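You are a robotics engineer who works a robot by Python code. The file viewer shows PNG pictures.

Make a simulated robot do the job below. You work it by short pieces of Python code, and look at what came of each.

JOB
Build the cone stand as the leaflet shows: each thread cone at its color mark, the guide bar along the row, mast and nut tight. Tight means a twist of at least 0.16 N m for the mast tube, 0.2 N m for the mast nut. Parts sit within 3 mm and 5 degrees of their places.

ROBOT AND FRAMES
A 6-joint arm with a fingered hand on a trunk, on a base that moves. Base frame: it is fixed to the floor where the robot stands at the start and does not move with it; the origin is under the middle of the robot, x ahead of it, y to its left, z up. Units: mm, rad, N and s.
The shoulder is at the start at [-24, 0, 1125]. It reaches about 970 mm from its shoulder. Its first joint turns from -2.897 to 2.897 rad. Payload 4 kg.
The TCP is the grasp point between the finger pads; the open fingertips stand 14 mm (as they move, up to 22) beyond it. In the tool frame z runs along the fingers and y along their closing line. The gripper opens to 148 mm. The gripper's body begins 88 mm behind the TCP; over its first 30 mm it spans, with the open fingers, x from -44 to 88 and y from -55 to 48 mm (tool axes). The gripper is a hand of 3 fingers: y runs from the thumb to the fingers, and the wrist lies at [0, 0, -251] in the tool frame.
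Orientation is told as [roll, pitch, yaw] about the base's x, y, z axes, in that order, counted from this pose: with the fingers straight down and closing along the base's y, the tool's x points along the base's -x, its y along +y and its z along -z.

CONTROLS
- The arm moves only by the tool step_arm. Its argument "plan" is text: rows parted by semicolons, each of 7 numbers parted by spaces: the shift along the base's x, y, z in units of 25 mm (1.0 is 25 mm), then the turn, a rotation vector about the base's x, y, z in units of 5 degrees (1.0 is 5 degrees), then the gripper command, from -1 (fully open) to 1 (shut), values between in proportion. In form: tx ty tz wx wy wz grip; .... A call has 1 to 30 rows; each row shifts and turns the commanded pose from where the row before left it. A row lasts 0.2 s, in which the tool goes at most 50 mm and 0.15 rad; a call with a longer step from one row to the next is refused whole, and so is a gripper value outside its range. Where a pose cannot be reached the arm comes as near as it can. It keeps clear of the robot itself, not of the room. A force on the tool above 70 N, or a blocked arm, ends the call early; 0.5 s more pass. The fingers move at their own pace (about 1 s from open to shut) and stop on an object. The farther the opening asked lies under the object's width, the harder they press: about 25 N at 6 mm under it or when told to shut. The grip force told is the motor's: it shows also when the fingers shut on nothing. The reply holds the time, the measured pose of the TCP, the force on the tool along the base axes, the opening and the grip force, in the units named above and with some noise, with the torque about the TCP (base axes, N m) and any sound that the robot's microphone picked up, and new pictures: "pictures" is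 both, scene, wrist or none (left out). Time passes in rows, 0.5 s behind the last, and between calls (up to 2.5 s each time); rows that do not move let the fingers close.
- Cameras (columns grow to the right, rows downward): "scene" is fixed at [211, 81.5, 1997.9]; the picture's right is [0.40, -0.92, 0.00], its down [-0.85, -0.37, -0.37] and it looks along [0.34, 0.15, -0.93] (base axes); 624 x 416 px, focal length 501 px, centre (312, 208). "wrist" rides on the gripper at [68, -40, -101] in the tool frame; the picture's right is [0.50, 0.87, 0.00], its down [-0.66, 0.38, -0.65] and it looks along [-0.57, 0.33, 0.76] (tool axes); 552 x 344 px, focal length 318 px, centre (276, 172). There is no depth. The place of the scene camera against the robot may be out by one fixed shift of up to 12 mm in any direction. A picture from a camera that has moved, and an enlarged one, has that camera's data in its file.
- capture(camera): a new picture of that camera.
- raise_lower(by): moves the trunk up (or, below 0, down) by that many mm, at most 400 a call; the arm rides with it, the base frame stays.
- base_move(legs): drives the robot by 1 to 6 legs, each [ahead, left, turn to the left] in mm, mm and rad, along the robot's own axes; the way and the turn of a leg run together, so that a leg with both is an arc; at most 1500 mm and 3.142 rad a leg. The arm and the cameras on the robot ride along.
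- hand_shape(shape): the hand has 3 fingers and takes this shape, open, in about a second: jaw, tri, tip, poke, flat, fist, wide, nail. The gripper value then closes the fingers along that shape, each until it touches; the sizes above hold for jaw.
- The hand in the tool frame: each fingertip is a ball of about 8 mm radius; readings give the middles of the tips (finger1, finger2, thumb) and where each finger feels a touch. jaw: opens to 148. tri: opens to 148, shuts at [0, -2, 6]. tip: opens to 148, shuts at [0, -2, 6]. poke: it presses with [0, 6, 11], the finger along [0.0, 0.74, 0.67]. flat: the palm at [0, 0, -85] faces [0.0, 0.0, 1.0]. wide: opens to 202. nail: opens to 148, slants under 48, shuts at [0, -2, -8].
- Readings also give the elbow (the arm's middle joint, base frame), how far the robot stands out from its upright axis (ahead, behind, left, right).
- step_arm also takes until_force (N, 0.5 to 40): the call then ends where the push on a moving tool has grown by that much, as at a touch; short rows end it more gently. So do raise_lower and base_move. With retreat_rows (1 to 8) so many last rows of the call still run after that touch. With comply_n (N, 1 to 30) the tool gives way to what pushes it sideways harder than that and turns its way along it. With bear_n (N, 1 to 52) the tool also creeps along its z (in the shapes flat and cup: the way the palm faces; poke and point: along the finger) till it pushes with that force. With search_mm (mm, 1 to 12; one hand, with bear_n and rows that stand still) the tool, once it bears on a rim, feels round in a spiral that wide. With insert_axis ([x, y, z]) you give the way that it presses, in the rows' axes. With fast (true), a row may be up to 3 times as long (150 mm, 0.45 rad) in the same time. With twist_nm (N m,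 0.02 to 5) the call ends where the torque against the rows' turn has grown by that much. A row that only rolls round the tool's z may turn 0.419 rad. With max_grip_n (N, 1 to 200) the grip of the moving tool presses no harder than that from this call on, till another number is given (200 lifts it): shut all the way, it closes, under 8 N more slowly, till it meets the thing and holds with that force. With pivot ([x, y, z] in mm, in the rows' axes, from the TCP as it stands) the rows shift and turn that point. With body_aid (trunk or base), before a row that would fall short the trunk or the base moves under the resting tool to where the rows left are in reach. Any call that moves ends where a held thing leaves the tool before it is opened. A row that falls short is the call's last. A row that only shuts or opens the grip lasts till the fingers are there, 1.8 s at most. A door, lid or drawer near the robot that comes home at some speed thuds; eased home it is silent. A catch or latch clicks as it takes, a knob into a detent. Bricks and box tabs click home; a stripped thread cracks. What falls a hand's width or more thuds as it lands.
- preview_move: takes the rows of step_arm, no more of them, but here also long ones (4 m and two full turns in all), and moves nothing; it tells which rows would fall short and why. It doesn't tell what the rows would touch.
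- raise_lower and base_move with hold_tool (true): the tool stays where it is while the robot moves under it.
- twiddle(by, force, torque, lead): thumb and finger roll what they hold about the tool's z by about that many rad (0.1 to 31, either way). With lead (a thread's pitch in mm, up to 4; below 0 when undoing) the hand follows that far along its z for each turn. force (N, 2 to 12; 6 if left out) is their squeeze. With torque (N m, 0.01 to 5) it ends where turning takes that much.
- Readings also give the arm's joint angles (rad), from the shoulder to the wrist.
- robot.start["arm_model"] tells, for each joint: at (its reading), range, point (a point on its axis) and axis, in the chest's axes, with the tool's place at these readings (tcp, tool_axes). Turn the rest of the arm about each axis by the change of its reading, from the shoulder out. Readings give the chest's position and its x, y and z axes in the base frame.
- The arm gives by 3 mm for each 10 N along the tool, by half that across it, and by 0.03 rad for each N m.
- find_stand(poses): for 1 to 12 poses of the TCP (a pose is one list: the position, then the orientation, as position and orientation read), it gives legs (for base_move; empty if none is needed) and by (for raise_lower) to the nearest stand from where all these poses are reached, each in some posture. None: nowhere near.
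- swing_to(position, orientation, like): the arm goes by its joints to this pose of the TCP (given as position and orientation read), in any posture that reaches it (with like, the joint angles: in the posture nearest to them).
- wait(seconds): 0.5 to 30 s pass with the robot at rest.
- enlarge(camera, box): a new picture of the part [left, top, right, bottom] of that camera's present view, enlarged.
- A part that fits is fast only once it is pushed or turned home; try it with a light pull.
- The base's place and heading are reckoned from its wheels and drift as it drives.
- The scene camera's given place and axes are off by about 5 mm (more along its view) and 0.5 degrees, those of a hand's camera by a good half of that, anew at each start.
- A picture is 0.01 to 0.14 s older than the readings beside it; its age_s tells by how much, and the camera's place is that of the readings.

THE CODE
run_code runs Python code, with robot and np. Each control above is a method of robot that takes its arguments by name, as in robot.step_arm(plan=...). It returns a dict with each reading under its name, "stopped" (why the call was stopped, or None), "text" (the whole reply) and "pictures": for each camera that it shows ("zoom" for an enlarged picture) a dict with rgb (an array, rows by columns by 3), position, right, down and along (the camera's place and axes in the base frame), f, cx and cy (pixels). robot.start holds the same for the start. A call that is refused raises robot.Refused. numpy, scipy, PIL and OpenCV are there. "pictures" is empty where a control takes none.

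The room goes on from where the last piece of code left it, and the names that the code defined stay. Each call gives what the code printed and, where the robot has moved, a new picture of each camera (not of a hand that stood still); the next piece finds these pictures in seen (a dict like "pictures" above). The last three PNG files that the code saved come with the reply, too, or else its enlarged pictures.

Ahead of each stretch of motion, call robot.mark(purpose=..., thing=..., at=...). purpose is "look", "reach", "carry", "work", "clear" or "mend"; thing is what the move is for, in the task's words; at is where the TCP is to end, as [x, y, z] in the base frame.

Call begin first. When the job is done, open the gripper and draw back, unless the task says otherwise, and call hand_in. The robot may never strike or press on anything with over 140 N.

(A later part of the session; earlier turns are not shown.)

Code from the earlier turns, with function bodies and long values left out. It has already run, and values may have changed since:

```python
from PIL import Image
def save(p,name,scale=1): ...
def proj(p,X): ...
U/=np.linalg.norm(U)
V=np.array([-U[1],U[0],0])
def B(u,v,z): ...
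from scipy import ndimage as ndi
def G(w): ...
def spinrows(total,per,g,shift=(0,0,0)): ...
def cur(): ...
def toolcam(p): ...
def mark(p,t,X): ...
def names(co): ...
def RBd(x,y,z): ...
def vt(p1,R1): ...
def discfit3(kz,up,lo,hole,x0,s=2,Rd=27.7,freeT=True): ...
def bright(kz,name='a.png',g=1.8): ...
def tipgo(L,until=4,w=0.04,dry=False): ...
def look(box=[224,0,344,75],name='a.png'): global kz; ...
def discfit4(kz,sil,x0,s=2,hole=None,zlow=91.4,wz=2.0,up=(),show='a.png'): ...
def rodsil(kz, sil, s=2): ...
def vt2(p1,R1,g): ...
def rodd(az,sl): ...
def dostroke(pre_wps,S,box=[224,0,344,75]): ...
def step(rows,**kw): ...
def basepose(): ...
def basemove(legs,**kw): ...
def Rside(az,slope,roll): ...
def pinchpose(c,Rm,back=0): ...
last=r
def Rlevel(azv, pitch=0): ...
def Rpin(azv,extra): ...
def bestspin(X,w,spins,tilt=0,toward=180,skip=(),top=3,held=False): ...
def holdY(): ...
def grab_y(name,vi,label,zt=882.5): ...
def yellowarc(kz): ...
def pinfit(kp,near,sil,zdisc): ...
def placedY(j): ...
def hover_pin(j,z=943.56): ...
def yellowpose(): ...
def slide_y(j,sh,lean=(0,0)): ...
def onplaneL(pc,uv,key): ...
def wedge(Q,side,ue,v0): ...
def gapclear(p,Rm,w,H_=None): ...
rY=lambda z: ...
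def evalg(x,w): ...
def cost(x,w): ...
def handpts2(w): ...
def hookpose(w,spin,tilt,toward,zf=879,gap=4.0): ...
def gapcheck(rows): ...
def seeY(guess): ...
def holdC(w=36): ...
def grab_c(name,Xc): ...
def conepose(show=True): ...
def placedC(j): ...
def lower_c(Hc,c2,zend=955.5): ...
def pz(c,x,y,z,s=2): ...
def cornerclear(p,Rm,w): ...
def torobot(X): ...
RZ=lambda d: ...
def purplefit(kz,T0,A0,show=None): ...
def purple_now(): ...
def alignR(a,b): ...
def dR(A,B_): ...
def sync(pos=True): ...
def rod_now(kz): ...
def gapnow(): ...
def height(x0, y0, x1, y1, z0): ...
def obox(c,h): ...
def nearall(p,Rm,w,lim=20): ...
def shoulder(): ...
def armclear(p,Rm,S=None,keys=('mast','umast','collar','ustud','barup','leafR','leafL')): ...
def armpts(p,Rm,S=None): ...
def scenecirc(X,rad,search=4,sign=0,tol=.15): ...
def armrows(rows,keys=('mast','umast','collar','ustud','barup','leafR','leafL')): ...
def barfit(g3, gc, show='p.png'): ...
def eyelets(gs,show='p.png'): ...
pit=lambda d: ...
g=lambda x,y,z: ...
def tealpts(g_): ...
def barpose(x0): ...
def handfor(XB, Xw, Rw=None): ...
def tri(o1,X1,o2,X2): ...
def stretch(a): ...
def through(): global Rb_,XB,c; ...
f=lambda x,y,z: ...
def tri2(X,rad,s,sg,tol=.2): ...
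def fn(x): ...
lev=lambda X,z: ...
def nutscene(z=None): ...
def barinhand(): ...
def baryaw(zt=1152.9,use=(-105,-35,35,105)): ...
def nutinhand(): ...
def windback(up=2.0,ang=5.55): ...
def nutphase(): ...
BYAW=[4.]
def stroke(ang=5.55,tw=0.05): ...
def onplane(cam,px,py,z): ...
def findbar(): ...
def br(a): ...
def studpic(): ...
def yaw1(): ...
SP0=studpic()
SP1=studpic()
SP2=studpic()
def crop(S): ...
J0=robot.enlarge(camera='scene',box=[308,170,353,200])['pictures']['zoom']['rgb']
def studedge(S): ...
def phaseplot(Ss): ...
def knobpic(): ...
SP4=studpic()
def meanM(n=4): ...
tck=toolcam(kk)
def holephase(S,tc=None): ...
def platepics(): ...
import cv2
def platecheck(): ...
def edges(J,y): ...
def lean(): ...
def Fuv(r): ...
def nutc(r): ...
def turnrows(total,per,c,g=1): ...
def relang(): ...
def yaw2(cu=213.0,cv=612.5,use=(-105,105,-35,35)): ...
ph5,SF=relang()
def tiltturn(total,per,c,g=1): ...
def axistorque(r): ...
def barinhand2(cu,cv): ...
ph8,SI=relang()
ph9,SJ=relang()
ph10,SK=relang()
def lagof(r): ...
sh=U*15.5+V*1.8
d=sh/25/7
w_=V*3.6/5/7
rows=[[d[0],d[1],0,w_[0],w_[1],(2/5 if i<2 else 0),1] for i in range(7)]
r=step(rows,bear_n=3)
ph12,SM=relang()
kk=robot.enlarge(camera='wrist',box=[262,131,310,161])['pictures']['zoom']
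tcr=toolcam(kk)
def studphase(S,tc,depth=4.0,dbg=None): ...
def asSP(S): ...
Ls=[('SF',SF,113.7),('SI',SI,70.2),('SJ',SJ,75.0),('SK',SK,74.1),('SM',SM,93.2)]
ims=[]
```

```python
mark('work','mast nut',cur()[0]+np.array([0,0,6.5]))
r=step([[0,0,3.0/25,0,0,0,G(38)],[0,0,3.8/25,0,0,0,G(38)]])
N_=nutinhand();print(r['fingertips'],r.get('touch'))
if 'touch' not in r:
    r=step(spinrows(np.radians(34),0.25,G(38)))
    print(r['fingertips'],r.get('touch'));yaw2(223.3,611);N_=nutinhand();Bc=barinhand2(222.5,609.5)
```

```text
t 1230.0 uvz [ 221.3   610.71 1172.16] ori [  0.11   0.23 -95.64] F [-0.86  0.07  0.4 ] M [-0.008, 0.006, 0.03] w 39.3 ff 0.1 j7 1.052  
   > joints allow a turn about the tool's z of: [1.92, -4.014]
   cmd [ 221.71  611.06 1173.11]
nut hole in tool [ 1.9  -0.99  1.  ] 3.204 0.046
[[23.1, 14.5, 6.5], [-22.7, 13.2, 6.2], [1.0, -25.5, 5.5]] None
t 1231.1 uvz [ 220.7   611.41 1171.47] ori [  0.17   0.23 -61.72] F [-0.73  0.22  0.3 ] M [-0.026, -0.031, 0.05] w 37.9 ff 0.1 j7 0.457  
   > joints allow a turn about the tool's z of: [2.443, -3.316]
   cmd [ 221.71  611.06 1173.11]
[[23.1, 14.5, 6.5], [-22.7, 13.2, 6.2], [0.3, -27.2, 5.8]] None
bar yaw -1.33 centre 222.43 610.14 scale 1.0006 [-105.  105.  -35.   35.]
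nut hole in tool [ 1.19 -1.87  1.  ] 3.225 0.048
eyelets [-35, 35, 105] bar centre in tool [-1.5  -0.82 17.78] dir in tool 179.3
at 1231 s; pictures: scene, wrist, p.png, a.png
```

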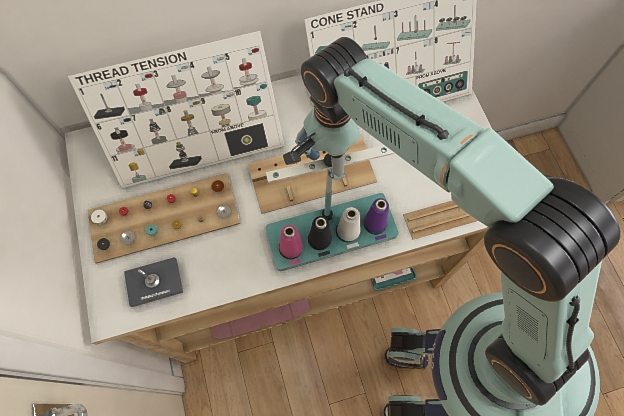

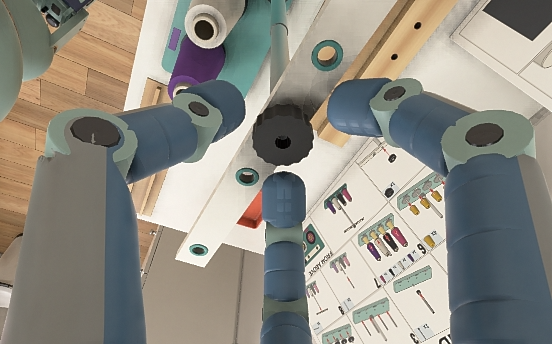

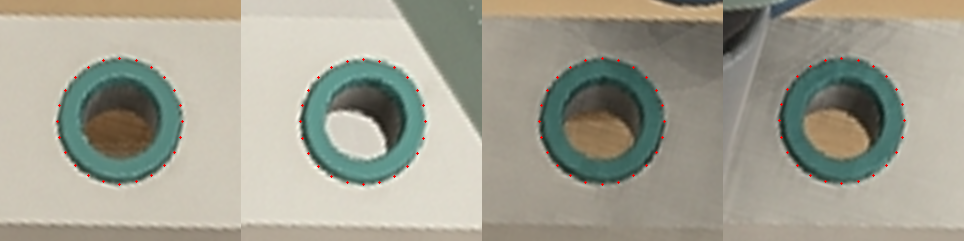

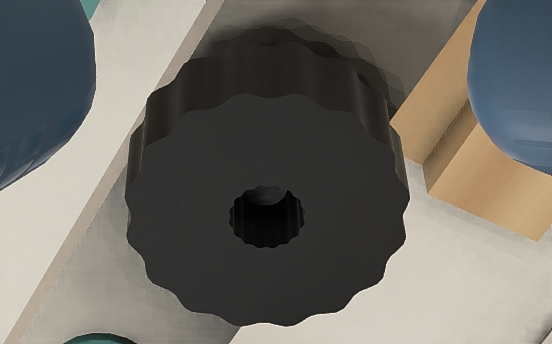

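```python
p,Rm=cur();sh=Rm@np.array([-1.6,-0.7,1.6]);mark('work','mast nut',p+sh)
r=step([list(sh/25)+[0,0,0,G(36)],[0,0,0,0,0,0,1],[0,0,0,0,0,0,1],[0,0,0,0,0,0,1]],max_grip_n=30)
print(r['fingertips'],r['touch']);N_=nutinhand();Bc=barinhand2(222.3,609.5);yaw2(223,610.5);ph13,SN=relang()
```

```text
t 1232.8 uvz [ 222.9   609.81 1169.11] ori [  0.06   0.17 -61.95] F [-0.03  0.28 -0.3 ] M [0.023, -0.019, 0.01] w 21.1 ff 25.0 j7 0.459  
   > mean force: [0.02, 0.0, 0.37]
   > touch: [[11.2, 7.7, 3.7], [-11.5, 7.8, 5.2], [-0.7, -8.8, 5.1]]
   > joints allow a turn about the tool's z of: [2.443, -3.316]
   cmd [ 223.27  610.3  1171.51]
[[16.0, 7.7, 4.5], [-17.0, 8.9, 5.0], [0.5, -14.6, 4.6]] [[11.2, 7.7, 3.7], [-11.5, 7.8, 5.2], [-0.7, -8.8, 5.1]]
nut hole in tool [0.88 2.42 1.  ] 3.283 0.049
eyelets [-35, 35, 105] bar centre in tool [-0.5   2.7  16.15] dir in tool 178.9
bar yaw -1.2 centre 223.22 612.74 scale 0.9998 [-105.  105.  -35.   35.]
nut phase in hand 3.5 0.077 3.27 [1.2  2.18 0.5 ]
at 1233 s; pictures: scene, wrist, a.png, p.png
```

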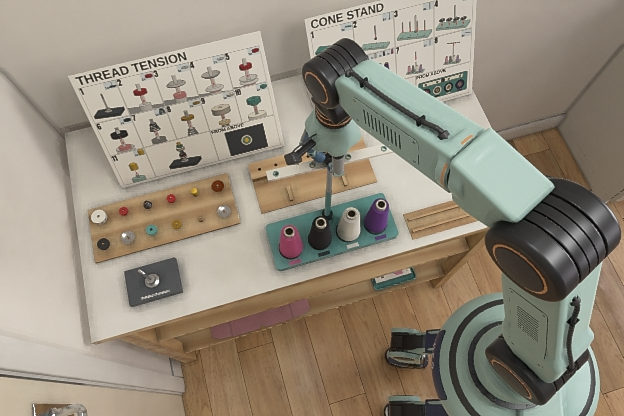

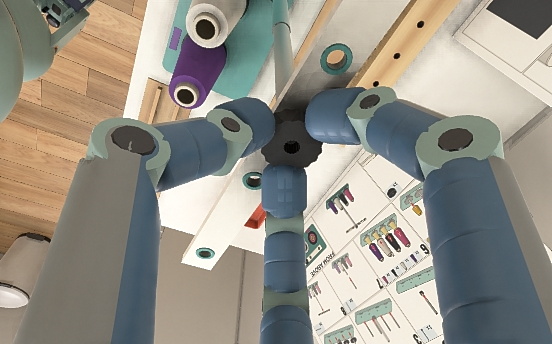

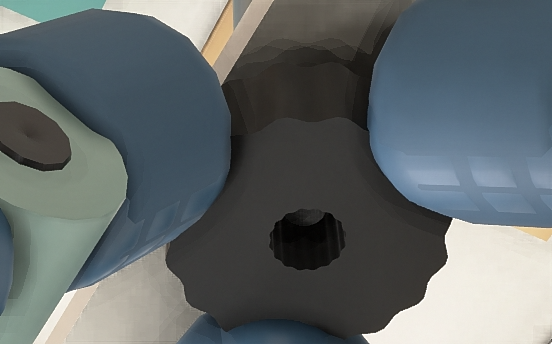

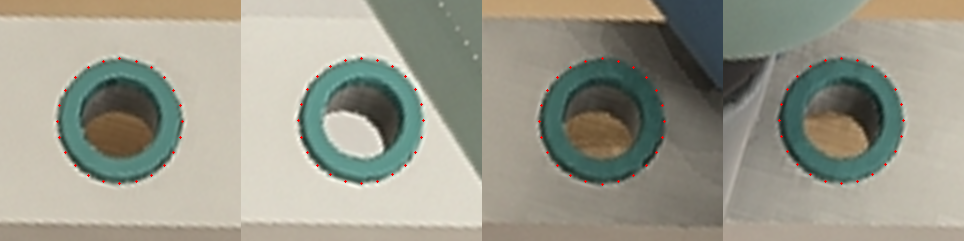

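```python
sh=-U*18.0-V*3.5;mark('work','mast nut',cur()[0]+sh)
d=sh/25/8;w_=-V*4.2/5/8
rows=[[0,0,0,0,0,0,1]]+[[d[0],d[1],0,w_[0],w_[1],0,1]]*8+[[0,0,0,0,0,0,1]]*3
r=step(rows,bear_n=8.5)
print('F uv',Fuv(r),r['fingertips'],r['touch'],r['finger_force'],axistorque(r)[:2],lagof(r));yaw2(210,609.5,use=(-105,));platecheck();N_=nutinhand()
```

```text
t 1235.3 uvz [ 208.07  606.78 1167.42] ori [  0.46  -4.01 -61.89] F [8.63 1.12 8.6 ] M [0.085, -0.163, 0.01] w 21.9 ff 24.9 j7 0.55  
   > mean force: [5.07, -5.04, 8.75]
   > touch: [[9.9, 8.9, 3.7], [-14.2, 8.8, 5.1], [-0.7, -8.2, 4.0]]
   > joints allow a turn about the tool's z of: [2.443, -3.491]
   cmd [ 205.57  606.82 1167.24]
F uv [7.12 0.65 8.75] [[14.6, 9.5, 4.1], [-17.8, 9.6, 5.3], [0.0, -13.3, 4.1]] [[9.9, 8.9, 3.7], [-14.2, 8.8, 5.1], [-0.7, -8.2, 4.0]] 24.9 (np.float64(0.04306731517740217), np.float64(0.004920190128781512)) (array([ 13., -12.,  -7.]), array([-2.1,  4.5]))
one eyelet [[-105.    106.31  610.35]] yaw -0.47
plate shift mm [(-0.03, 0.05, 1.0), (0.03, 0.06, 1.0)]
nut hole in tool [-1.52  3.58  1.  ] 3.346 0.053
at 1235 s; pictures: scene, wrist, p.png, a.png
```

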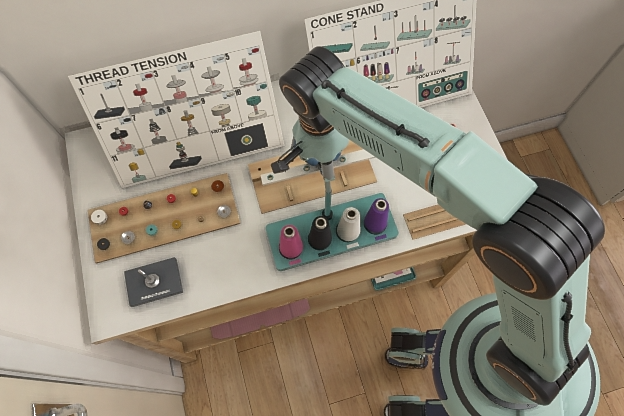

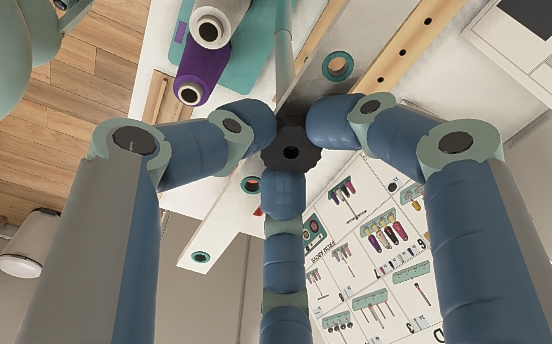

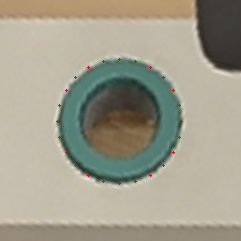

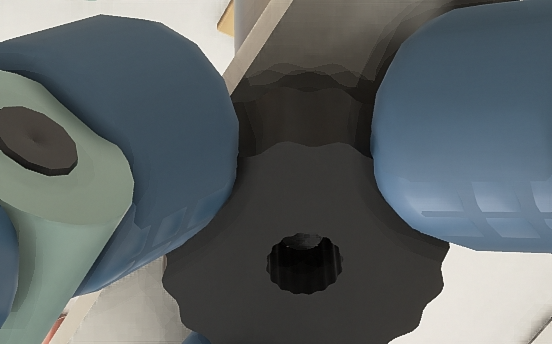

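```python
def gapof(r):
    lg,c=lagof(r);return (150-lg[1])-(30-lg[0])
tot=0;hist=[];cc=np.array([-0.5,3.0,0.]);Fu=7.1
for k,(ang,tw) in enumerate([(0.2,0.33),(0.14,0.2),(0.1,0.16),(0.09,0.14),(0.08,0.14),(0.08,0.14)]):
    rows=tiltturn(-ang,0.045,cc);add=float(np.clip((8.8-Fu)/1.0,0,2.0))
    for row in rows: row[0]+=-U[0]*add/25/len(rows);row[1]+=-U[1]*add/25/len(rows)
    r=step(rows,bear_n=8.5,twist_nm=tw);tot+=ang
    if 'touch' not in r or not isinstance(r['touch'][2],list) : print('lost touch');break
    Tq=axistorque(r)[0];lg,c=lagof(r);hist.append(Tq);Fu=Fuv(r)[0];print('>>> turned',round(tot,2),'T',round(Tq,3),'lag',lg,'gap',gapof(r),'c',c,Fuv(r),r['fingertips'])
    if r['stopped'] or Tq>=0.315 or lg.mean()>13 or gapof(r)>156 or np.linalg.norm(c)>7: break
r=step(tiltturn(0.14,0.07,cc),bear_n=8.5)
print('after unwind',axistorque(r)[:2],lagof(r),Fuv(r));BYAW[0]=-8;yaw2(210,610,use=(-105,));ph14,SO=relang();platecheck()
```

```text
t 1236.9 uvz [ 207.81  607.49 1167.32] ori [  1.38  -4.13 -73.23] F [ 9.73 -0.06  8.9 ] M [0.042, -0.152, 0.12] w 21.9 ff 24.9 j7 0.752  
   > touch: [[10.4, 8.1, 4.4], [-13.3, 11.7, 5.1], [0.3, -7.3, 3.7]]
   > joints allow a turn about the tool's z of: [2.269, -3.665]
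   cmd [ 203.3   607.01 1166.98]
>>> turned 0.2 T 0.166 lag [21. -2. -7.] gap 143.0 c [-2.1  5.3] [ 9.73 -0.06  8.9 ] [[15.6, 8.0, 3.8], [-16.6, 12.9, 4.3], [0.0, -13.3, 4.1]]
t 1238.2 uvz [ 205.79  607.72 1166.8 ] ori [  1.78  -3.61 -81.08] F [8.38 1.6  9.1 ] M [0.047, -0.209, 0.13] w 21.9 ff 25.2 j7 0.89  
   > touch: [[9.0, 7.3, 3.9], [-13.5, 10.8, 4.5], [-0.7, -7.5, 3.7]]
   > joints allow a turn about the tool's z of: [2.094, -3.84]
   cmd [ 202.95  607.2  1166.59]
>>> turned 0.34 T 0.149 lag [15.  4. -9.] gap 131.0 c [-2.9  4.6] [8.38 1.6  9.1 ] [[13.0, 8.7, 4.3], [-16.7, 14.0, 5.2], [0.0, -13.3, 4.1]]
t 1239.3 uvz [ 204.59  607.63 1166.11] ori [  2.12  -3.72 -86.81] F [7.   2.75 7.7 ] M [0.005, -0.213, 0.2] w 22.0 ff 25.3 j7 0.993  
   > touch: [[7.0, 7.4, 3.9], [-14.9, 10.9, 5.0], [-2.1, -8.7, 4.4]]
   > joints allow a turn about the tool's z of: [1.92, -4.014]
   cmd [ 202.33  607.37 1165.94]
>>> turned 0.44 T 0.19 lag [ 11.  12. -16.] gap 119.0 c [-4.9  3.5] [7.   2.75 7.7 ] [[12.7, 9.6, 4.4], [-17.5, 14.8, 4.6], [0.0, -13.3, 4.1]]
t 1240.3 uvz [ 203.77  608.52 1166.38] ori [  2.46  -3.55 -91.97] F [10.15  2.46  8.4 ] M [0.006, -0.227, 0.26] w 21.6 ff 24.9 j7 1.084  
   > touch: [[5.4, 9.4, 4.2], [-15.2, 12.2, 5.2], [-1.0, -7.9, 3.8]]
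   > joints allow a turn about the tool's z of: [1.92, -4.014]
   cmd [ 200.3   607.54 1166.12]
>>> turned 0.53 T 0.243 lag [ 10.   6. -19.] gap 124.0 c [-5.9  3.7] [10.15  2.46  8.4 ] [[11.3, 10.1, 4.0], [-19.2, 13.6, 5.1], [0.0, -13.3, 4.1]]
t 1241.2 uvz [ 204.11  608.47 1167.2 ] ori [  2.98  -2.92 -96.21] F [10.97  2.82  8.7 ] M [0.028, -0.154, 0.29] w 21.5 ff 25.0 j7 1.161  
   > touch: [[5.2, 8.7, 3.9], [-15.8, 10.7, 4.0], [-0.8, -7.9, 3.8]]
   > joints allow a turn about the tool's z of: [1.745, -4.189]
   cmd [ 200.07  607.71 1166.9 ]
>>> turned 0.61 T 0.259 lag [  9.   8. -20.] gap 121.0 c [-5.9  3.3] [10.97  2.82  8.7 ] [[11.3, 10.1, 4.0], [-19.2, 13.6, 5.1], [0.0, -13.3, 4.1]]
t 1242.1 uvz [ 204.55  608.8  1166.13] ori [   3.21   -2.86 -100.74] F [10.8   2.31 10.1 ] M [-0.011, -0.2, 0.23] w 21.8 ff 24.9 j7 1.237  
   > touch: [[5.4, 9.9, 4.4], [-15.7, 10.7, 5.0], [-0.4, -7.7, 4.6]]
   > joints allow a turn about the tool's z of: [1.745, -4.189]
   cmd [ 199.99  607.9  1165.8 ]
>>> turned 0.69 T 0.207 lag [  9.   6. -20.] gap 123.0 c [-5.4  3.7] [10.8   2.31 10.1 ] [[11.3, 10.1, 4.0], [-19.2, 13.6, 5.1], [0.4, -12.1, 4.3]]
t 1243.0 uvz [ 203.7   608.9  1166.74] ori [  2.64  -3.5  -93.12] F [9.63 2.63 8.6 ] M [-0.025, -0.201, 0.17] w 22.0 ff 25.2 j7 1.105  
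   > touch: [[4.6, 11.3, 3.1], [-17.5, 9.5, 5.5], [-1.9, -8.1, 4.3]]
   > joints allow a turn about the tool's z of: [1.745, -4.014]
   cmd [ 200.23  607.58 1166.48]
after unwind (np.float64(0.1545207201882176), np.float64(0.17276428749332354)) (array([ -0.,   2., -21.]), array([-5.9,  4. ])) [9.63 2.63 8.6 ]
one eyelet [[-105.    107.89  618.38]] yaw -4.69
nut phase in hand -6.7 0.127 3.51 [ 8.8  -2.81  0.5 ]
plate shift mm [(-0.01, 0.09, 0.97), (-0.01, 0.09, 1.0)]
at 1243 s; pictures: scene, wrist, p.png
```

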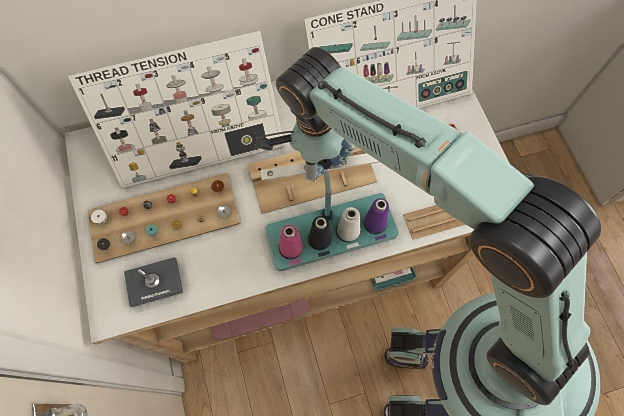

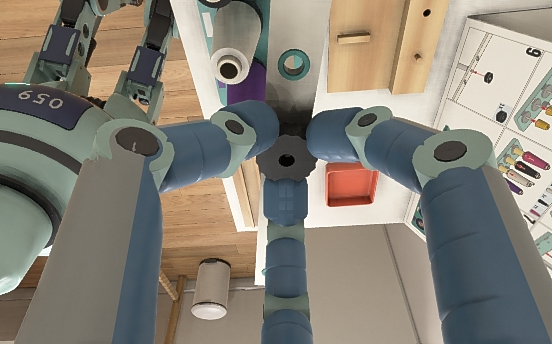

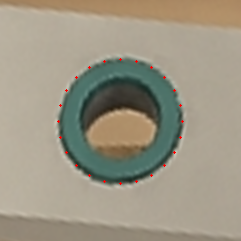

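```python
def relang(box=None):
    if box is None:
        c=nutc(last) if 'touch' in last else np.zeros(3);full=toolcam(robot.capture(camera='wrist')['pictures']['wrist']);px,py=proj(full,np.array([c[0],c[1],2.0]));box=[int(px)-19,int(py)-13,int(px)+19,int(py)+11]
    kk=robot.enlarge(camera='wrist',box=box)['pictures']['zoom'];S=np.mean([kk['rgb'].astype(float)]+[robot.enlarge(camera='wrist',box=box)['pictures']['zoom']['rgb'].astype(float) for i in range(2)],0)
    ph,am,r0,C=holephase(S,toolcam(kk));print('nut phase in hand',round(ph,1),round(am,3),round(r0,2),C.round(2));return ph,S
ph14,SO=relang()
full=toolcam(robot.capture(camera='wrist')['pictures']['wrist'])
kz=robot.enlarge(camera='wrist',box=[215,40,365,200])['pictures']['zoom'];save(kz,'c.png',2)
Image.fromarray(np.clip(SO*2,0,255).astype(np.uint8)).save('b.png')
```

```text
nut phase in hand -11.1 0.064 3.36 [-5.72  3.91  0.5 ]
at 1243 s; pictures: c.png, b.png
```

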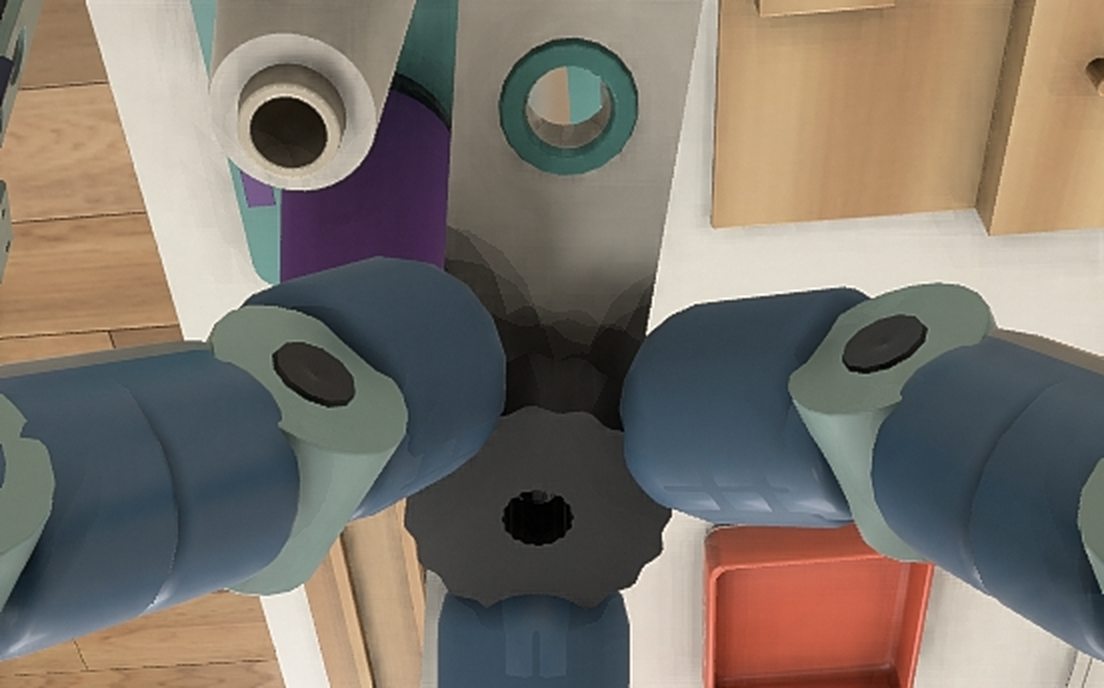

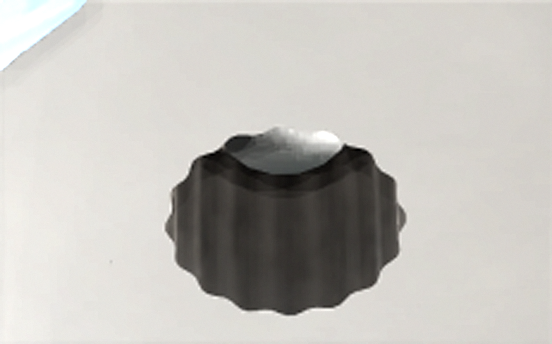

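```python
sh=U*19.0+V*2.2;mark('work','guide bar',cur()[0]+sh)
d=sh/25/8;w_=V*4.2/5/8
rows=[[d[0],d[1],0,w_[0],w_[1],(1.6/5 if i<2 or i>4 else 0),1] for i in range(8)]
r=step(rows+[[0,0,0,0,0,0,1]]*2,bear_n=6)
print(Fuv(r),r['fingertips'],r.get('touch'),r['stopped'],lagof(r));BYAW[0]=0;yaw2(223.3,611);N_=nutinhand();Bc=barinhand2(222.8,610.2);ph15,SQ=relang();print('psi',(ph15+BYAW[0]-np.degrees(0)-(-85))%22.5)
```

```text
t 1245.5 uvz [ 217.34  608.76 1166.69] ori [  0.4    0.29 -85.78] F [ 0.83 -0.57  4.3 ] M [0.006, -0.07, -0.04] w 22.4 ff 25.3 j7 0.888  
   > mean force: [0.14, -0.34, 6.23]
   > touch: [[4.4, 8.5, 4.1], [-17.4, 8.5, 4.6], [-2.6, -10.1, 4.9]]
   > joints allow a turn about the tool's z of: [2.094, -3.84]
   cmd [ 219.23  609.78 1166.7 ]
[ 0.35 -0.11  6.23] [[9.7, 10.6, 3.9], [-20.9, 9.2, 5.1], [0.7, -14.2, 4.8]] [[4.4, 8.5, 4.1], [-17.4, 8.5, 4.6], [-2.6, -10.1, 4.9]] None (array([  2.,  -3., -24.]), array([-6.5,  2. ]))
bar yaw -6.76 centre 222.76 605.98 scale 0.9936 [-105.  -35.]
nut hole in tool [-3.3   1.42  1.  ] 2.972 0.065
eyelets seen [-35]
nut phase in hand 10.7 0.016 3.35 [-5.07  2.03  0.5 ]
psi 21.4110688968193
at 1246 s; pictures: scene, wrist, p.png, a.png
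```

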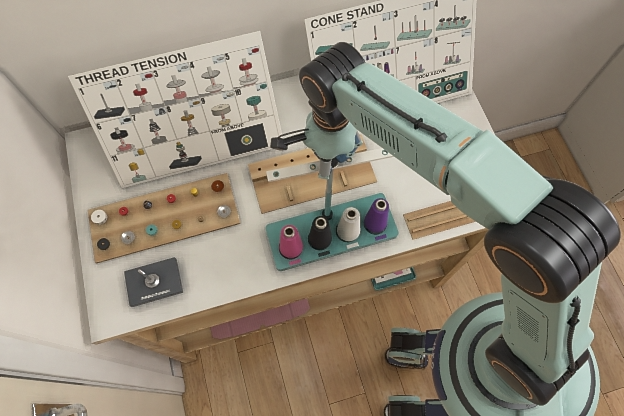

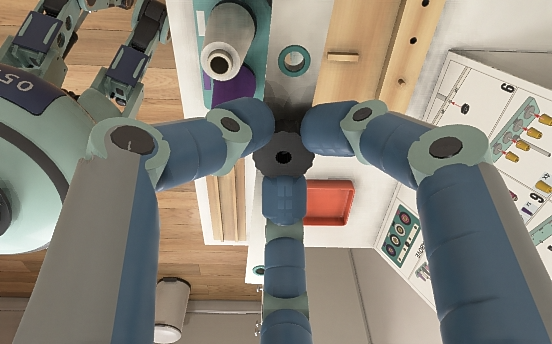

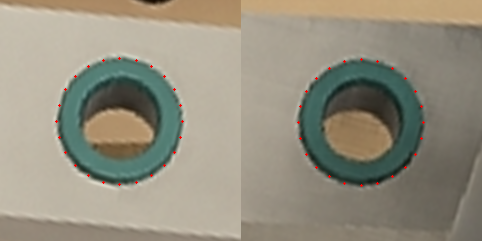

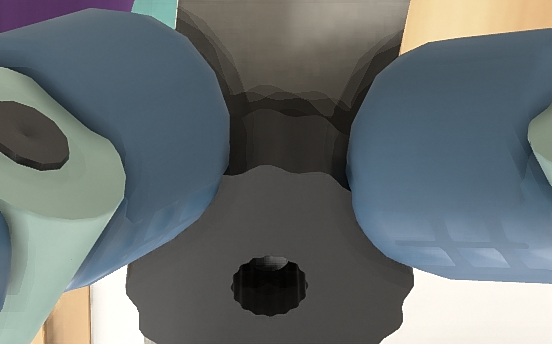

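```python
sh=U*0.5+V*4.8;mark('work','guide bar',cur()[0]+sh)
rows=turnrows(np.radians(7.8),0.035,np.array([-6.0,2.0,0]))
for row in rows: row[0]+=sh[0]/25/len(rows);row[1]+=sh[1]/25/len(rows)
r=step(rows+[[0,0,0,0,0,0,1]]*2,bear_n=6)
print(Fuv(r),r['fingertips'],r.get('touch'),r['stopped'],lagof(r));BYAW[0]=1;yaw2(223.3,611);ph15,SQ=relang();J9=lean()
Image.fromarray(np.clip(SQ*2,0,255).astype(np.uint8)).save('b.png')
```

```text
t 1247.4 uvz [ 219.25  613.61 1166.46] ori [  0.23   0.57 -77.65] F [-0.21 -0.09  6.9 ] M [-0.028, -0.003, -0.09] w 22.8 ff 25.4 j7 0.738  
   > mean force: [-0.37, -0.51, 5.89]
   > touch: [[5.6, 7.9, 4.4], [-16.2, 8.7, 4.9], [-1.9, -10.0, 5.0]]
   > joints allow a turn about the tool's z of: [2.269, -3.665]
   cmd [ 219.67  613.72 1166.46]
[ 0.15 -0.61  5.89] [[11.0, 10.2, 4.0], [-20.4, 11.2, 3.6], [0.7, -14.2, 4.8]] [[5.6, 7.9, 4.4], [-16.2, 8.7, 4.9], [-1.9, -10.0, 5.0]] None (array([  4.,   2., -21.]), array([-5.5,  2. ]))
bar yaw 5.48 centre 223.65 612.36 scale 0.9992 [-105.  -35.]
nut phase in hand -10.5 0.089 3.36 [-4.79  2.25  0.5 ]
edges [(258, 342), (268, 337), (260, 330), (248, 331)]
at 1247 s; pictures: scene, wrist, p.png, b.png
```

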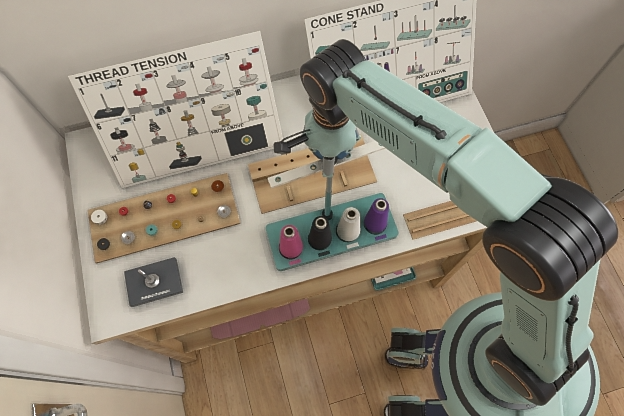

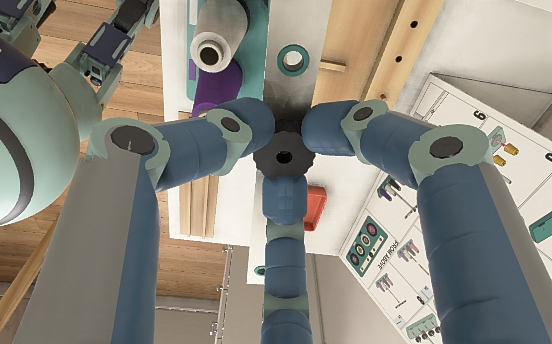

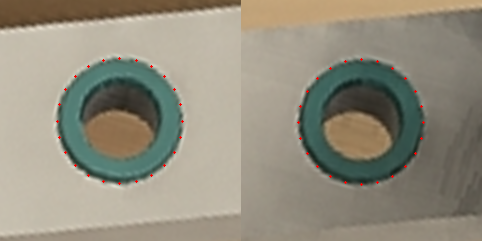

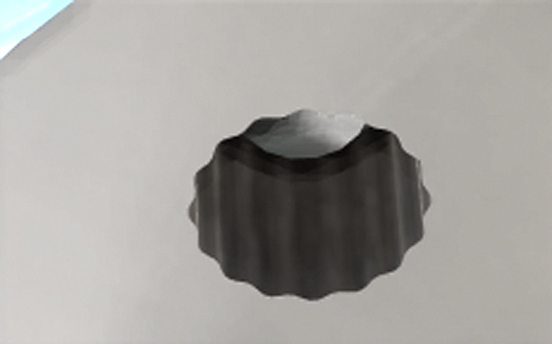

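```python
p,Rm=cur();sh=Rm@np.array([-5.0,1.8,0]);mark('work','mast nut',p+sh+np.array([0,0,5.5]))
r=step([[0,0,3.0/25,0,0,0,G(44)],[sh[0]/50,sh[1]/50,2.5/25,0,0,0,G(44)],[sh[0]/50,sh[1]/50,0,0,0,7.5/5,G(44)],[0,0,0,0,0,7.5/5,G(40)]])
print(r['fingertips'],r.get('touch'));BYAW[0]=5.5;yaw2(223.3,611);N_=nutinhand();Bc=barinhand2(222.8,610.5);ph16,SR=relang(box=[262,120,310,150])
```

```text
t 1248.7 uvz [ 223.51  613.82 1169.8 ] ori [  0.23   0.63 -62.18] F [ 0.27 -0.62  0.1 ] M [0.0, 0.0, -0.02] w 39.5 ff 0.1 j7 0.454  
   > joints allow a turn about the tool's z of: [2.443, -3.316]
   cmd [ 224.98  613.87 1171.96]
[[23.8, 14.0, 5.9], [-25.2, 14.6, 6.3], [0.1, -28.0, 6.3]] None
bar yaw 5.5 centre 224.93 611.15 scale 0.9962 [-105.  105.  -35.   35.]
nut hole in tool [ 0.56 -2.46  1.  ] 3.264 0.047
eyelets [-35, 35, 105] bar centre in tool [-1.91 -1.39 18.7 ] dir in tool 171.7
nut phase in hand 4.9 0.068 3.25 [ 0.88 -2.68  0.5 ]
at 1249 s; pictures: scene, wrist, p.png, a.png
```

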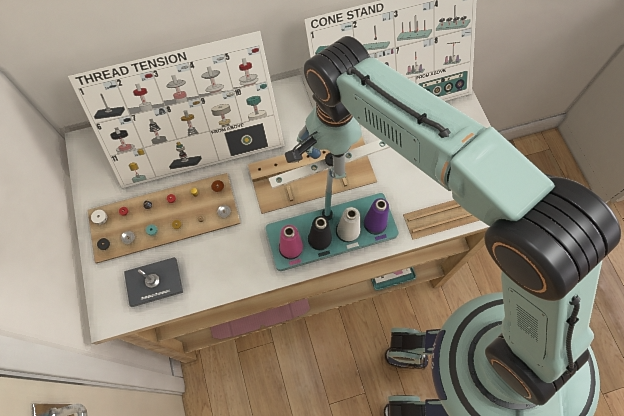

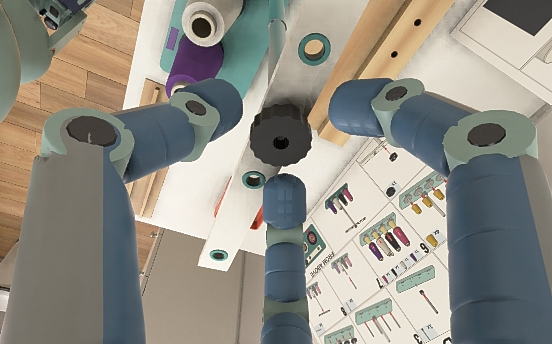

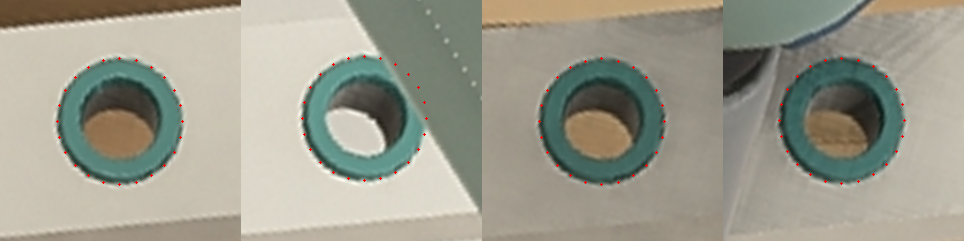

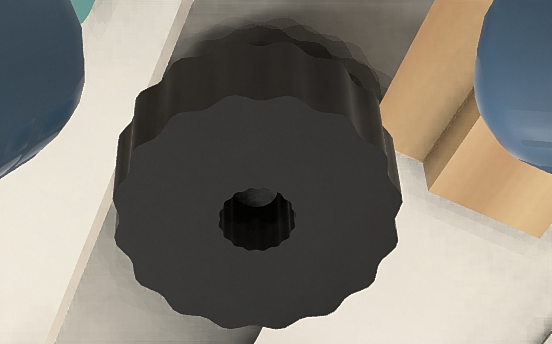

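```python
p,Rm=cur();sh=Rm@np.array([-1.6,-1.4,0.9]);mark('work','mast nut',p+sh-U*19-V*2.2)
r=step([list(sh/25)+[0,0,0,G(36)],[0,0,0,0,0,0,1],[0,0,0,0,0,0,1]],max_grip_n=23)
print(r['fingertips'],r['touch'],lagof(r));N_=nutinhand();yaw2(224,611,use=(-105,105,-35))
okg=max(t[2] for t in r['touch'])<7.2 and np.linalg.norm(lagof(r)[1])<3.6
if okg:
    sh=-U*19.0-V*2.4;d=sh/25/8;w_=-V*4.4/5/8
    r=step([[d[0],d[1],0,w_[0],w_[1],0,1]]*8+[[0,0,0,0,0,0,1]]*3,bear_n=6.5)
    print('F uv',Fuv(r),r['fingertips'],r['touch'],r['finger_force'],axistorque(r)[:2],lagof(r));yaw2(210,609.5,use=(-105,));platecheck();N_=nutinhand()
```

```text
t 1250.8 uvz [ 225.82  611.78 1167.51] ori [  0.17   0.69 -62.46] F [-0.12 -0.29  0.2 ] M [-0.023, 0.019, -0.03] w 21.9 ff 23.1 j7 0.454  
   > mean force: [-0.22, -0.05, 0.27]
   > touch: [[11.6, 6.1, 4.7], [-11.3, 7.0, 5.1], [-0.9, -11.3, 5.1]]
   > joints allow a turn about the tool's z of: [2.443, -3.316]
   cmd [ 226.49  612.39 1171.03]
[[14.9, 8.7, 4.4], [-15.6, 9.0, 4.9], [-0.3, -16.5, 5.5]] [[11.6, 6.1, 4.7], [-11.3, 7.0, 5.1], [-0.9, -11.3, 5.1]] (array([ 4., -4.,  1.]), array([-0.1,  1.3]))
nut hole in tool [0.71 0.19 1.  ] 3.341 0.044
bar yaw 8.59 centre 225.36 611.12 scale 0.9985 [-105.  -35.]
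t 1253.4 uvz [ 211.23  609.83 1166.2 ] ori [  0.74  -3.95 -62.58] F [9.57 1.77 6.  ] M [0.046, -0.117, -0.01] w 22.3 ff 23.3 j7 0.557  
   > mean force: [6.5, -5.81, 7.33]
   > touch: [[10.4, 6.0, 4.7], [-11.9, 7.1, 6.3], [-0.9, -11.7, 4.2]]
   > joints allow a turn about the tool's z of: [2.443, -3.491]
   cmd [ 207.84  610.04 1165.97]
F uv [8.63 1.26 7.33] [[13.7, 9.1, 4.8], [-16.0, 8.3, 5.3], [-0.3, -16.5, 5.5]] [[10.4, 6.0, 4.7], [-11.9, 7.1, 6.3], [-0.9, -11.7, 4.2]] 23.3 (np.float64(-0.006067308176835949), np.float64(-0.011933162342461359)) (array([ 1., -4., -2.]), array([-1. ,  0.8]))
one eyelet [[-105.    108.38  588.57]] yaw 11.64
plate shift mm [(-0.02, 0.09, 0.96), (-0.02, 0.09, 1.01)]
nut hole in tool [-0.91  0.71  1.  ] 3.392 0.045
at 1253 s; pictures: scene, wrist, p.png, a.png
```

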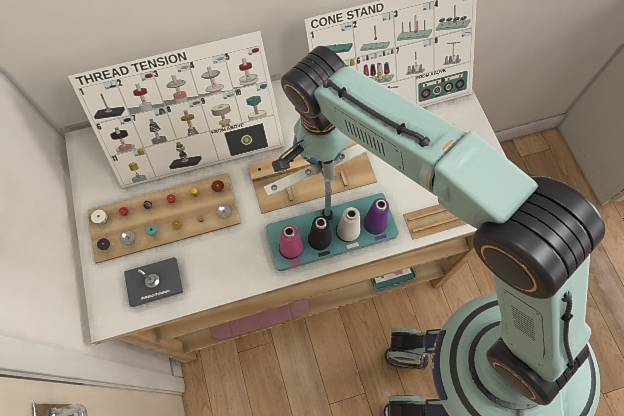

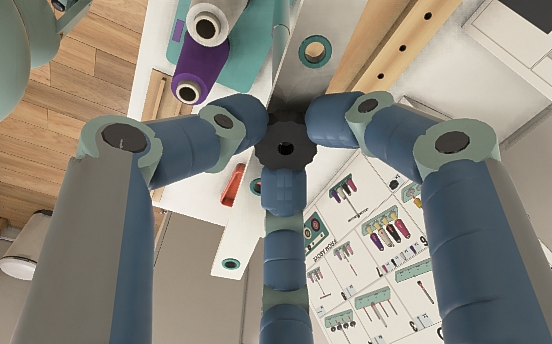

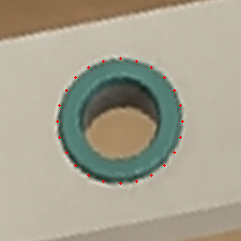

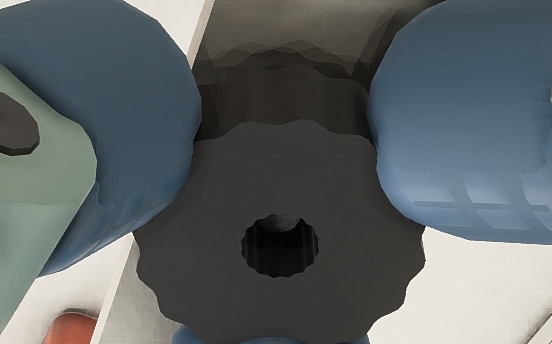

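```python
tot=0;hist=[];cc=np.array([-0.1,0.6,0.]);Fu=8.6
for k,(ang,tw) in enumerate([(0.28,0.34),(0.14,0.2),(0.11,0.16),(0.1,0.14),(0.1,0.14)]):
    rows=tiltturn(-ang,0.05,cc);add=float(np.clip((7.6-Fu)/1.0,0,1.5))
    for row in rows: row[0]+=-U[0]*add/25/len(rows);row[1]+=-U[1]*add/25/len(rows)
    r=step(rows,bear_n=5.5,twist_nm=tw);tot+=ang
    if 'touch' not in r or not all(isinstance(t,list) for t in r['touch']) : print('lost touch');break
    Tq=axistorque(r)[0];lg,c=lagof(r);hist.append(Tq);Fu=Fuv(r)[0];print('>>> turned',round(tot,2),'T',round(Tq,3),'lag',lg,'gap',gapof(r),'c',c,Fuv(r),r['fingertips'])
    if r['stopped'] or Tq>=0.31 or lg.mean()>13 or gapof(r)>152 or np.linalg.norm(c)>6: break
r=step(tiltturn(0.14,0.07,cc),bear_n=5.5)
print('after unwind',axistorque(r)[:2],lagof(r),Fuv(r));BYAW[0]=3;yaw2(210,610,use=(-105,));ph17,SS=relang();platecheck()
```

```text
t 1255.2 uvz [ 209.73  608.24 1165.41] ori [  1.72  -3.61 -78.51] F [8.  1.  5.7] M [0.015, -0.091, 0.19] w 22.6 ff 23.1 j7 0.836  
   > touch: [[11.0, 5.6, 4.7], [-11.1, 8.1, 6.0], [-0.5, -12.2, 4.8]]
   > joints allow a turn about the tool's z of: [2.094, -3.84]
   cmd [ 207.73  610.1  1165.29]
>>> turned 0.28 T 0.191 lag [10.  7. -2.] gap 123.0 c [-0.8  0.6] [8.  1.  5.7] [[16.1, 6.6, 5.9], [-14.0, 10.5, 5.0], [-0.3, -16.5, 5.5]]
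t 1256.1 uvz [ 209.77  609.41 1166.42] ori [  2.23  -3.55 -85.9 ] F [ 7.   -1.29  6.5 ] M [-0.023, -0.137, 0.29] w 22.6 ff 22.7 j7 0.965  
   > touch: [[10.6, 3.9, 5.0], [-11.4, 7.9, 5.2], [-0.6, -12.5, 5.0]]
   > joints allow a turn about the tool's z of: [1.92, -3.84]
   cmd [ 207.58  610.14 1166.27]
>>> turned 0.42 T 0.289 lag [10. 10. -4.] gap 120.0 c [-1.5  0.1] [ 7.   -1.29  6.5 ] [[16.1, 6.6, 5.9], [-14.0, 10.5, 5.0], [-0.3, -16.5, 5.5]]
t 1257.1 uvz [ 209.54  609.08 1165.86] ori [  2.64  -2.86 -92.54] F [6.44 0.22 7.  ] M [-0.019, -0.101, 0.29] w 22.6 ff 23.0 j7 1.08  
   > touch: [[10.4, 6.5, 4.8], [-10.6, 7.5, 6.1], [-0.5, -11.9, 4.9]]
   > joints allow a turn about the tool's z of: [1.92, -4.014]
   cmd [ 206.97  610.19 1165.71]
>>> turned 0.53 T 0.293 lag [ 5.  6. -0.] gap 119.0 c [-0.4  0.5] [6.44 0.22 7.  ] [[15.2, 7.7, 4.8], [-15.3, 11.2, 4.8], [-0.3, -16.5, 5.5]]
t 1258.0 uvz [ 208.69  609.47 1166.59] ori [  2.81  -2.75 -97.99] F [10.18  0.48  6.3 ] M [-0.027, -0.173, 0.37] w 22.7 ff 22.8 j7 1.176  
   > touch: [[9.9, 7.1, 5.2], [-12.5, 8.0, 5.8], [0.0, -12.1, 5.4]]
   > joints allow a turn about the tool's z of: [1.745, -4.189]
   cmd [ 205.72  610.23 1166.4 ]
>>> turned 0.63 T 0.369 lag [ 3.  2. -5.] gap 121.0 c [-1.6  0.9] [10.18  0.48  6.3 ] [[14.2, 9.0, 5.4], [-16.3, 10.2, 5.2], [0.0, -15.5, 6.0]]
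t 1258.8 uvz [ 207.87  609.47 1166.99] ori [  2.46  -3.5  -90.54] F [8.85 1.07 5.9 ] M [0.055, -0.215, 0.29] w 22.5 ff 23.1 j7 1.051  
   > touch: [[8.0, 9.3, 5.2], [-14.5, 7.6, 7.0], [-0.1, -11.4, 5.7]]
   > joints allow a turn about the tool's z of: [1.92, -4.014]
   cmd [ 205.75  610.17 1166.84]
after unwind (np.float64(0.2825836971565308), np.float64(0.2866620067607848)) (array([-3., -5., -9.]), array([-2.7,  1.6])) [8.85 1.07 5.9 ]
none
nut phase in hand -2.4 0.058 3.38 [-2.23  1.1   0.5 ]
plate shift mm [(-0.05, 0.1, 0.96), (-0.01, 0.11, 0.96)]
at 1259 s; pictures: scene, wrist, 5721_zoom.png, 5722_zoom.png, 5723_zoom.png
```

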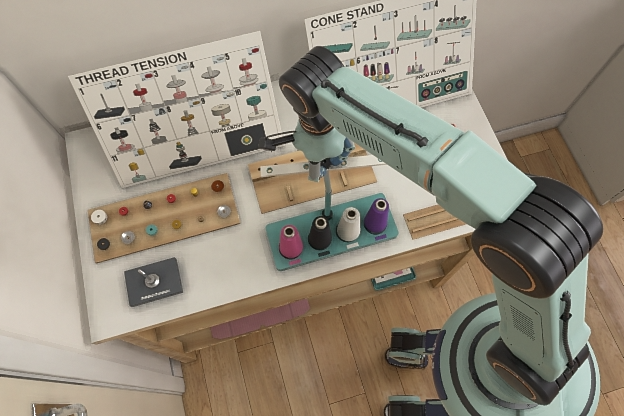

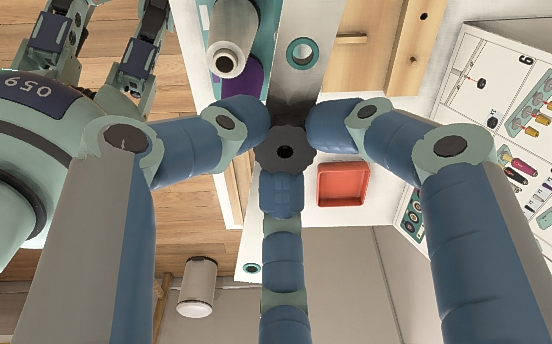

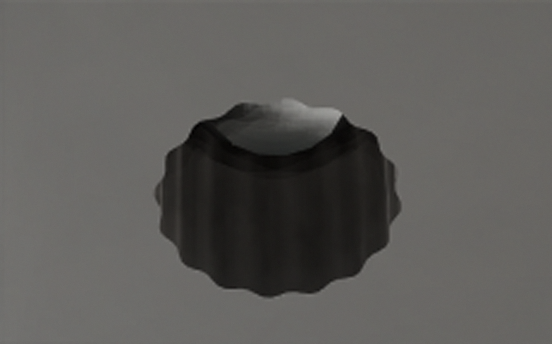

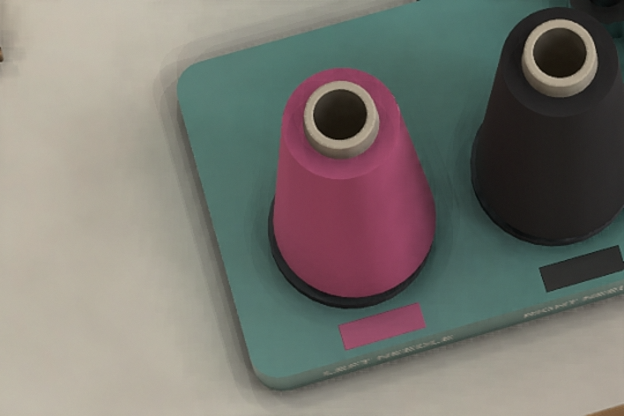

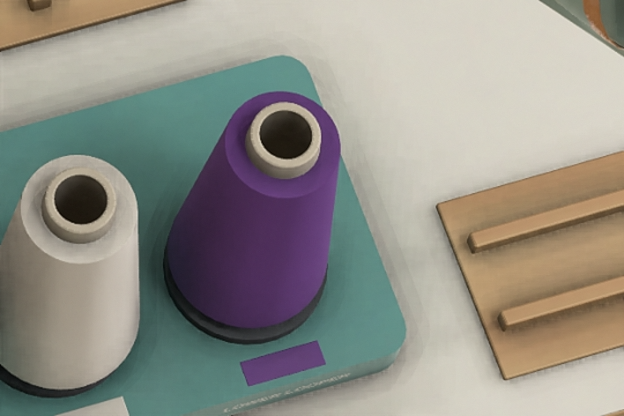

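```python
BYAW[0]=-10;yaw2(211,610,use=(-105,-35));y0=BYAW[0]
sh=U*16.3+V*1.5;mark('work','guide bar',cur()[0]+sh)
d=sh/25/8;w_=V*4.4/5/8
need=float(np.clip(1-y0,4,16))
rows=[[0,0,0,0,0,3/5,1]]+[[d[0],d[1],0,w_[0],w_[1],(2/5 if i<1 else (need/3/5 if i>4 else 0)),1] for i in range(8)]
r=step(rows+[[0,0,0,0,0,0,1]]*2,bear_n=6)
print(Fuv(r),r['fingertips'],r.get('touch'),r['stopped'],lagof(r),r['wrist_torque']);BYAW[0]=0;yaw2(223.3,611);Bc=barinhand2(222.8,610.2);ph18,ST=relang();J9=lean()
```

```text
one eyelet [[-105.    108.39  625.11]] yaw -8.38
t 1261.5 uvz [ 220.75  612.04 1166.17] ori [  0.52   1.03 -76.33] F [ 0.29 -0.12  6.1 ] M [-0.004, -0.036, -0.06] w 23.0 ff 23.1 j7 0.709  
   > mean force: [0.27, -0.52, 5.99]
   > touch: [[11.1, 6.3, 4.6], [-11.4, 7.2, 5.8], [-0.2, -12.4, 5.0]]
   > joints allow a turn about the tool's z of: [2.269, -3.665]
   cmd [ 222.04  611.68 1166.15]
[ 0.57 -0.13  5.99] [[15.1, 8.9, 4.3], [-15.2, 8.9, 5.2], [0.0, -17.1, 5.3]] [[11.1, 6.3, 4.6], [-11.4, 7.2, 5.8], [-0.2, -12.4, 5.0]] None (array([ 2., -0., -1.]), array([-0.4,  0.5])) [-0.03, -0.02, -0.06]
bar yaw 1.84 centre 220.6 609.68 scale 0.9957 [-105.  -35.]
eyelets seen [-35]
nut phase in hand -6.4 0.05 3.39 [0.23 0.98 0.5 ]
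edges [(239, 381), (260, 329), (257, 326), (246, 330)]
at 1262 s; pictures: scene, wrist, p.png
```

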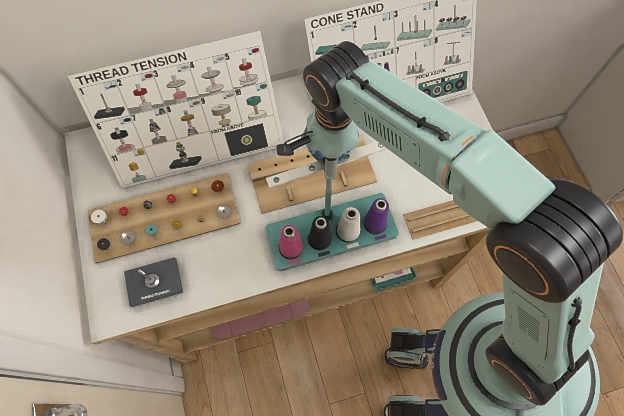

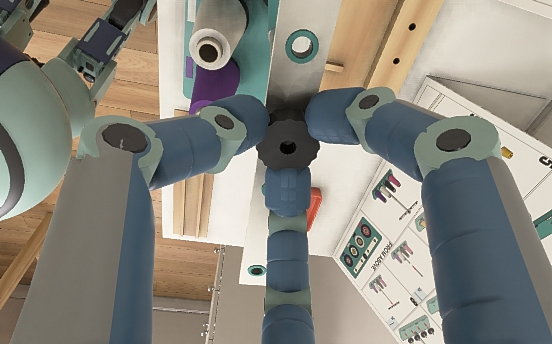

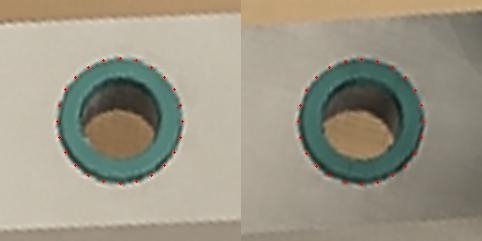

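```python
sh=U*2.6+V*1.0;mark('work','upper mast',cur()[0]+sh);d=sh/25/2
r=step([[d[0],d[1],0,0,0,0,1]]*2+[[0,0,0,0,0,0,1]]*2,bear_n=6)
print(Fuv(r),r['fingertips'],lagof(r),r['wrist_torque']);yaw2(223.0,611);J9=lean()
Xs,rad,e,dbg=scenecirc(B(223.1,610.8,1000),6.0,2,0,.15) if False else (None,)*4
Image.fromarray(np.hstack([J0,J9])).save('b.png')
```

```text
t 1263.2 uvz [ 222.53  612.07 1165.88] ori [  0.52   1.09 -76.21] F [-0.46  0.39  6.2 ] M [0.0, 0.0, -0.01] w 23.7 ff 22.7 j7 0.7  
   > mean force: [-0.23, -0.03, 5.44]
   > touch: [[12.2, 6.1, 4.9], [-9.7, 6.6, 4.6], [-0.1, -12.1, 5.6]]
   > joints allow a turn about the tool's z of: [2.269, -3.665]
   cmd [ 224.63  612.68 1165.85]
[-0.12 -0.2   5.44] [[16.5, 8.3, 4.2], [-14.3, 9.7, 3.7], [-0.1, -16.1, 4.1]] (array([3., 1., 4.]), array([1.1, 0.3])) [0.0, 0.0, -0.01]
bar yaw 5.49 centre 222.51 611.53 scale 0.9999 [-105.  -35.]
edges [(255, 397), (265, 334), (260, 329), (248, 331)]
at 1263 s; pictures: scene, wrist, p.png, b.png
```

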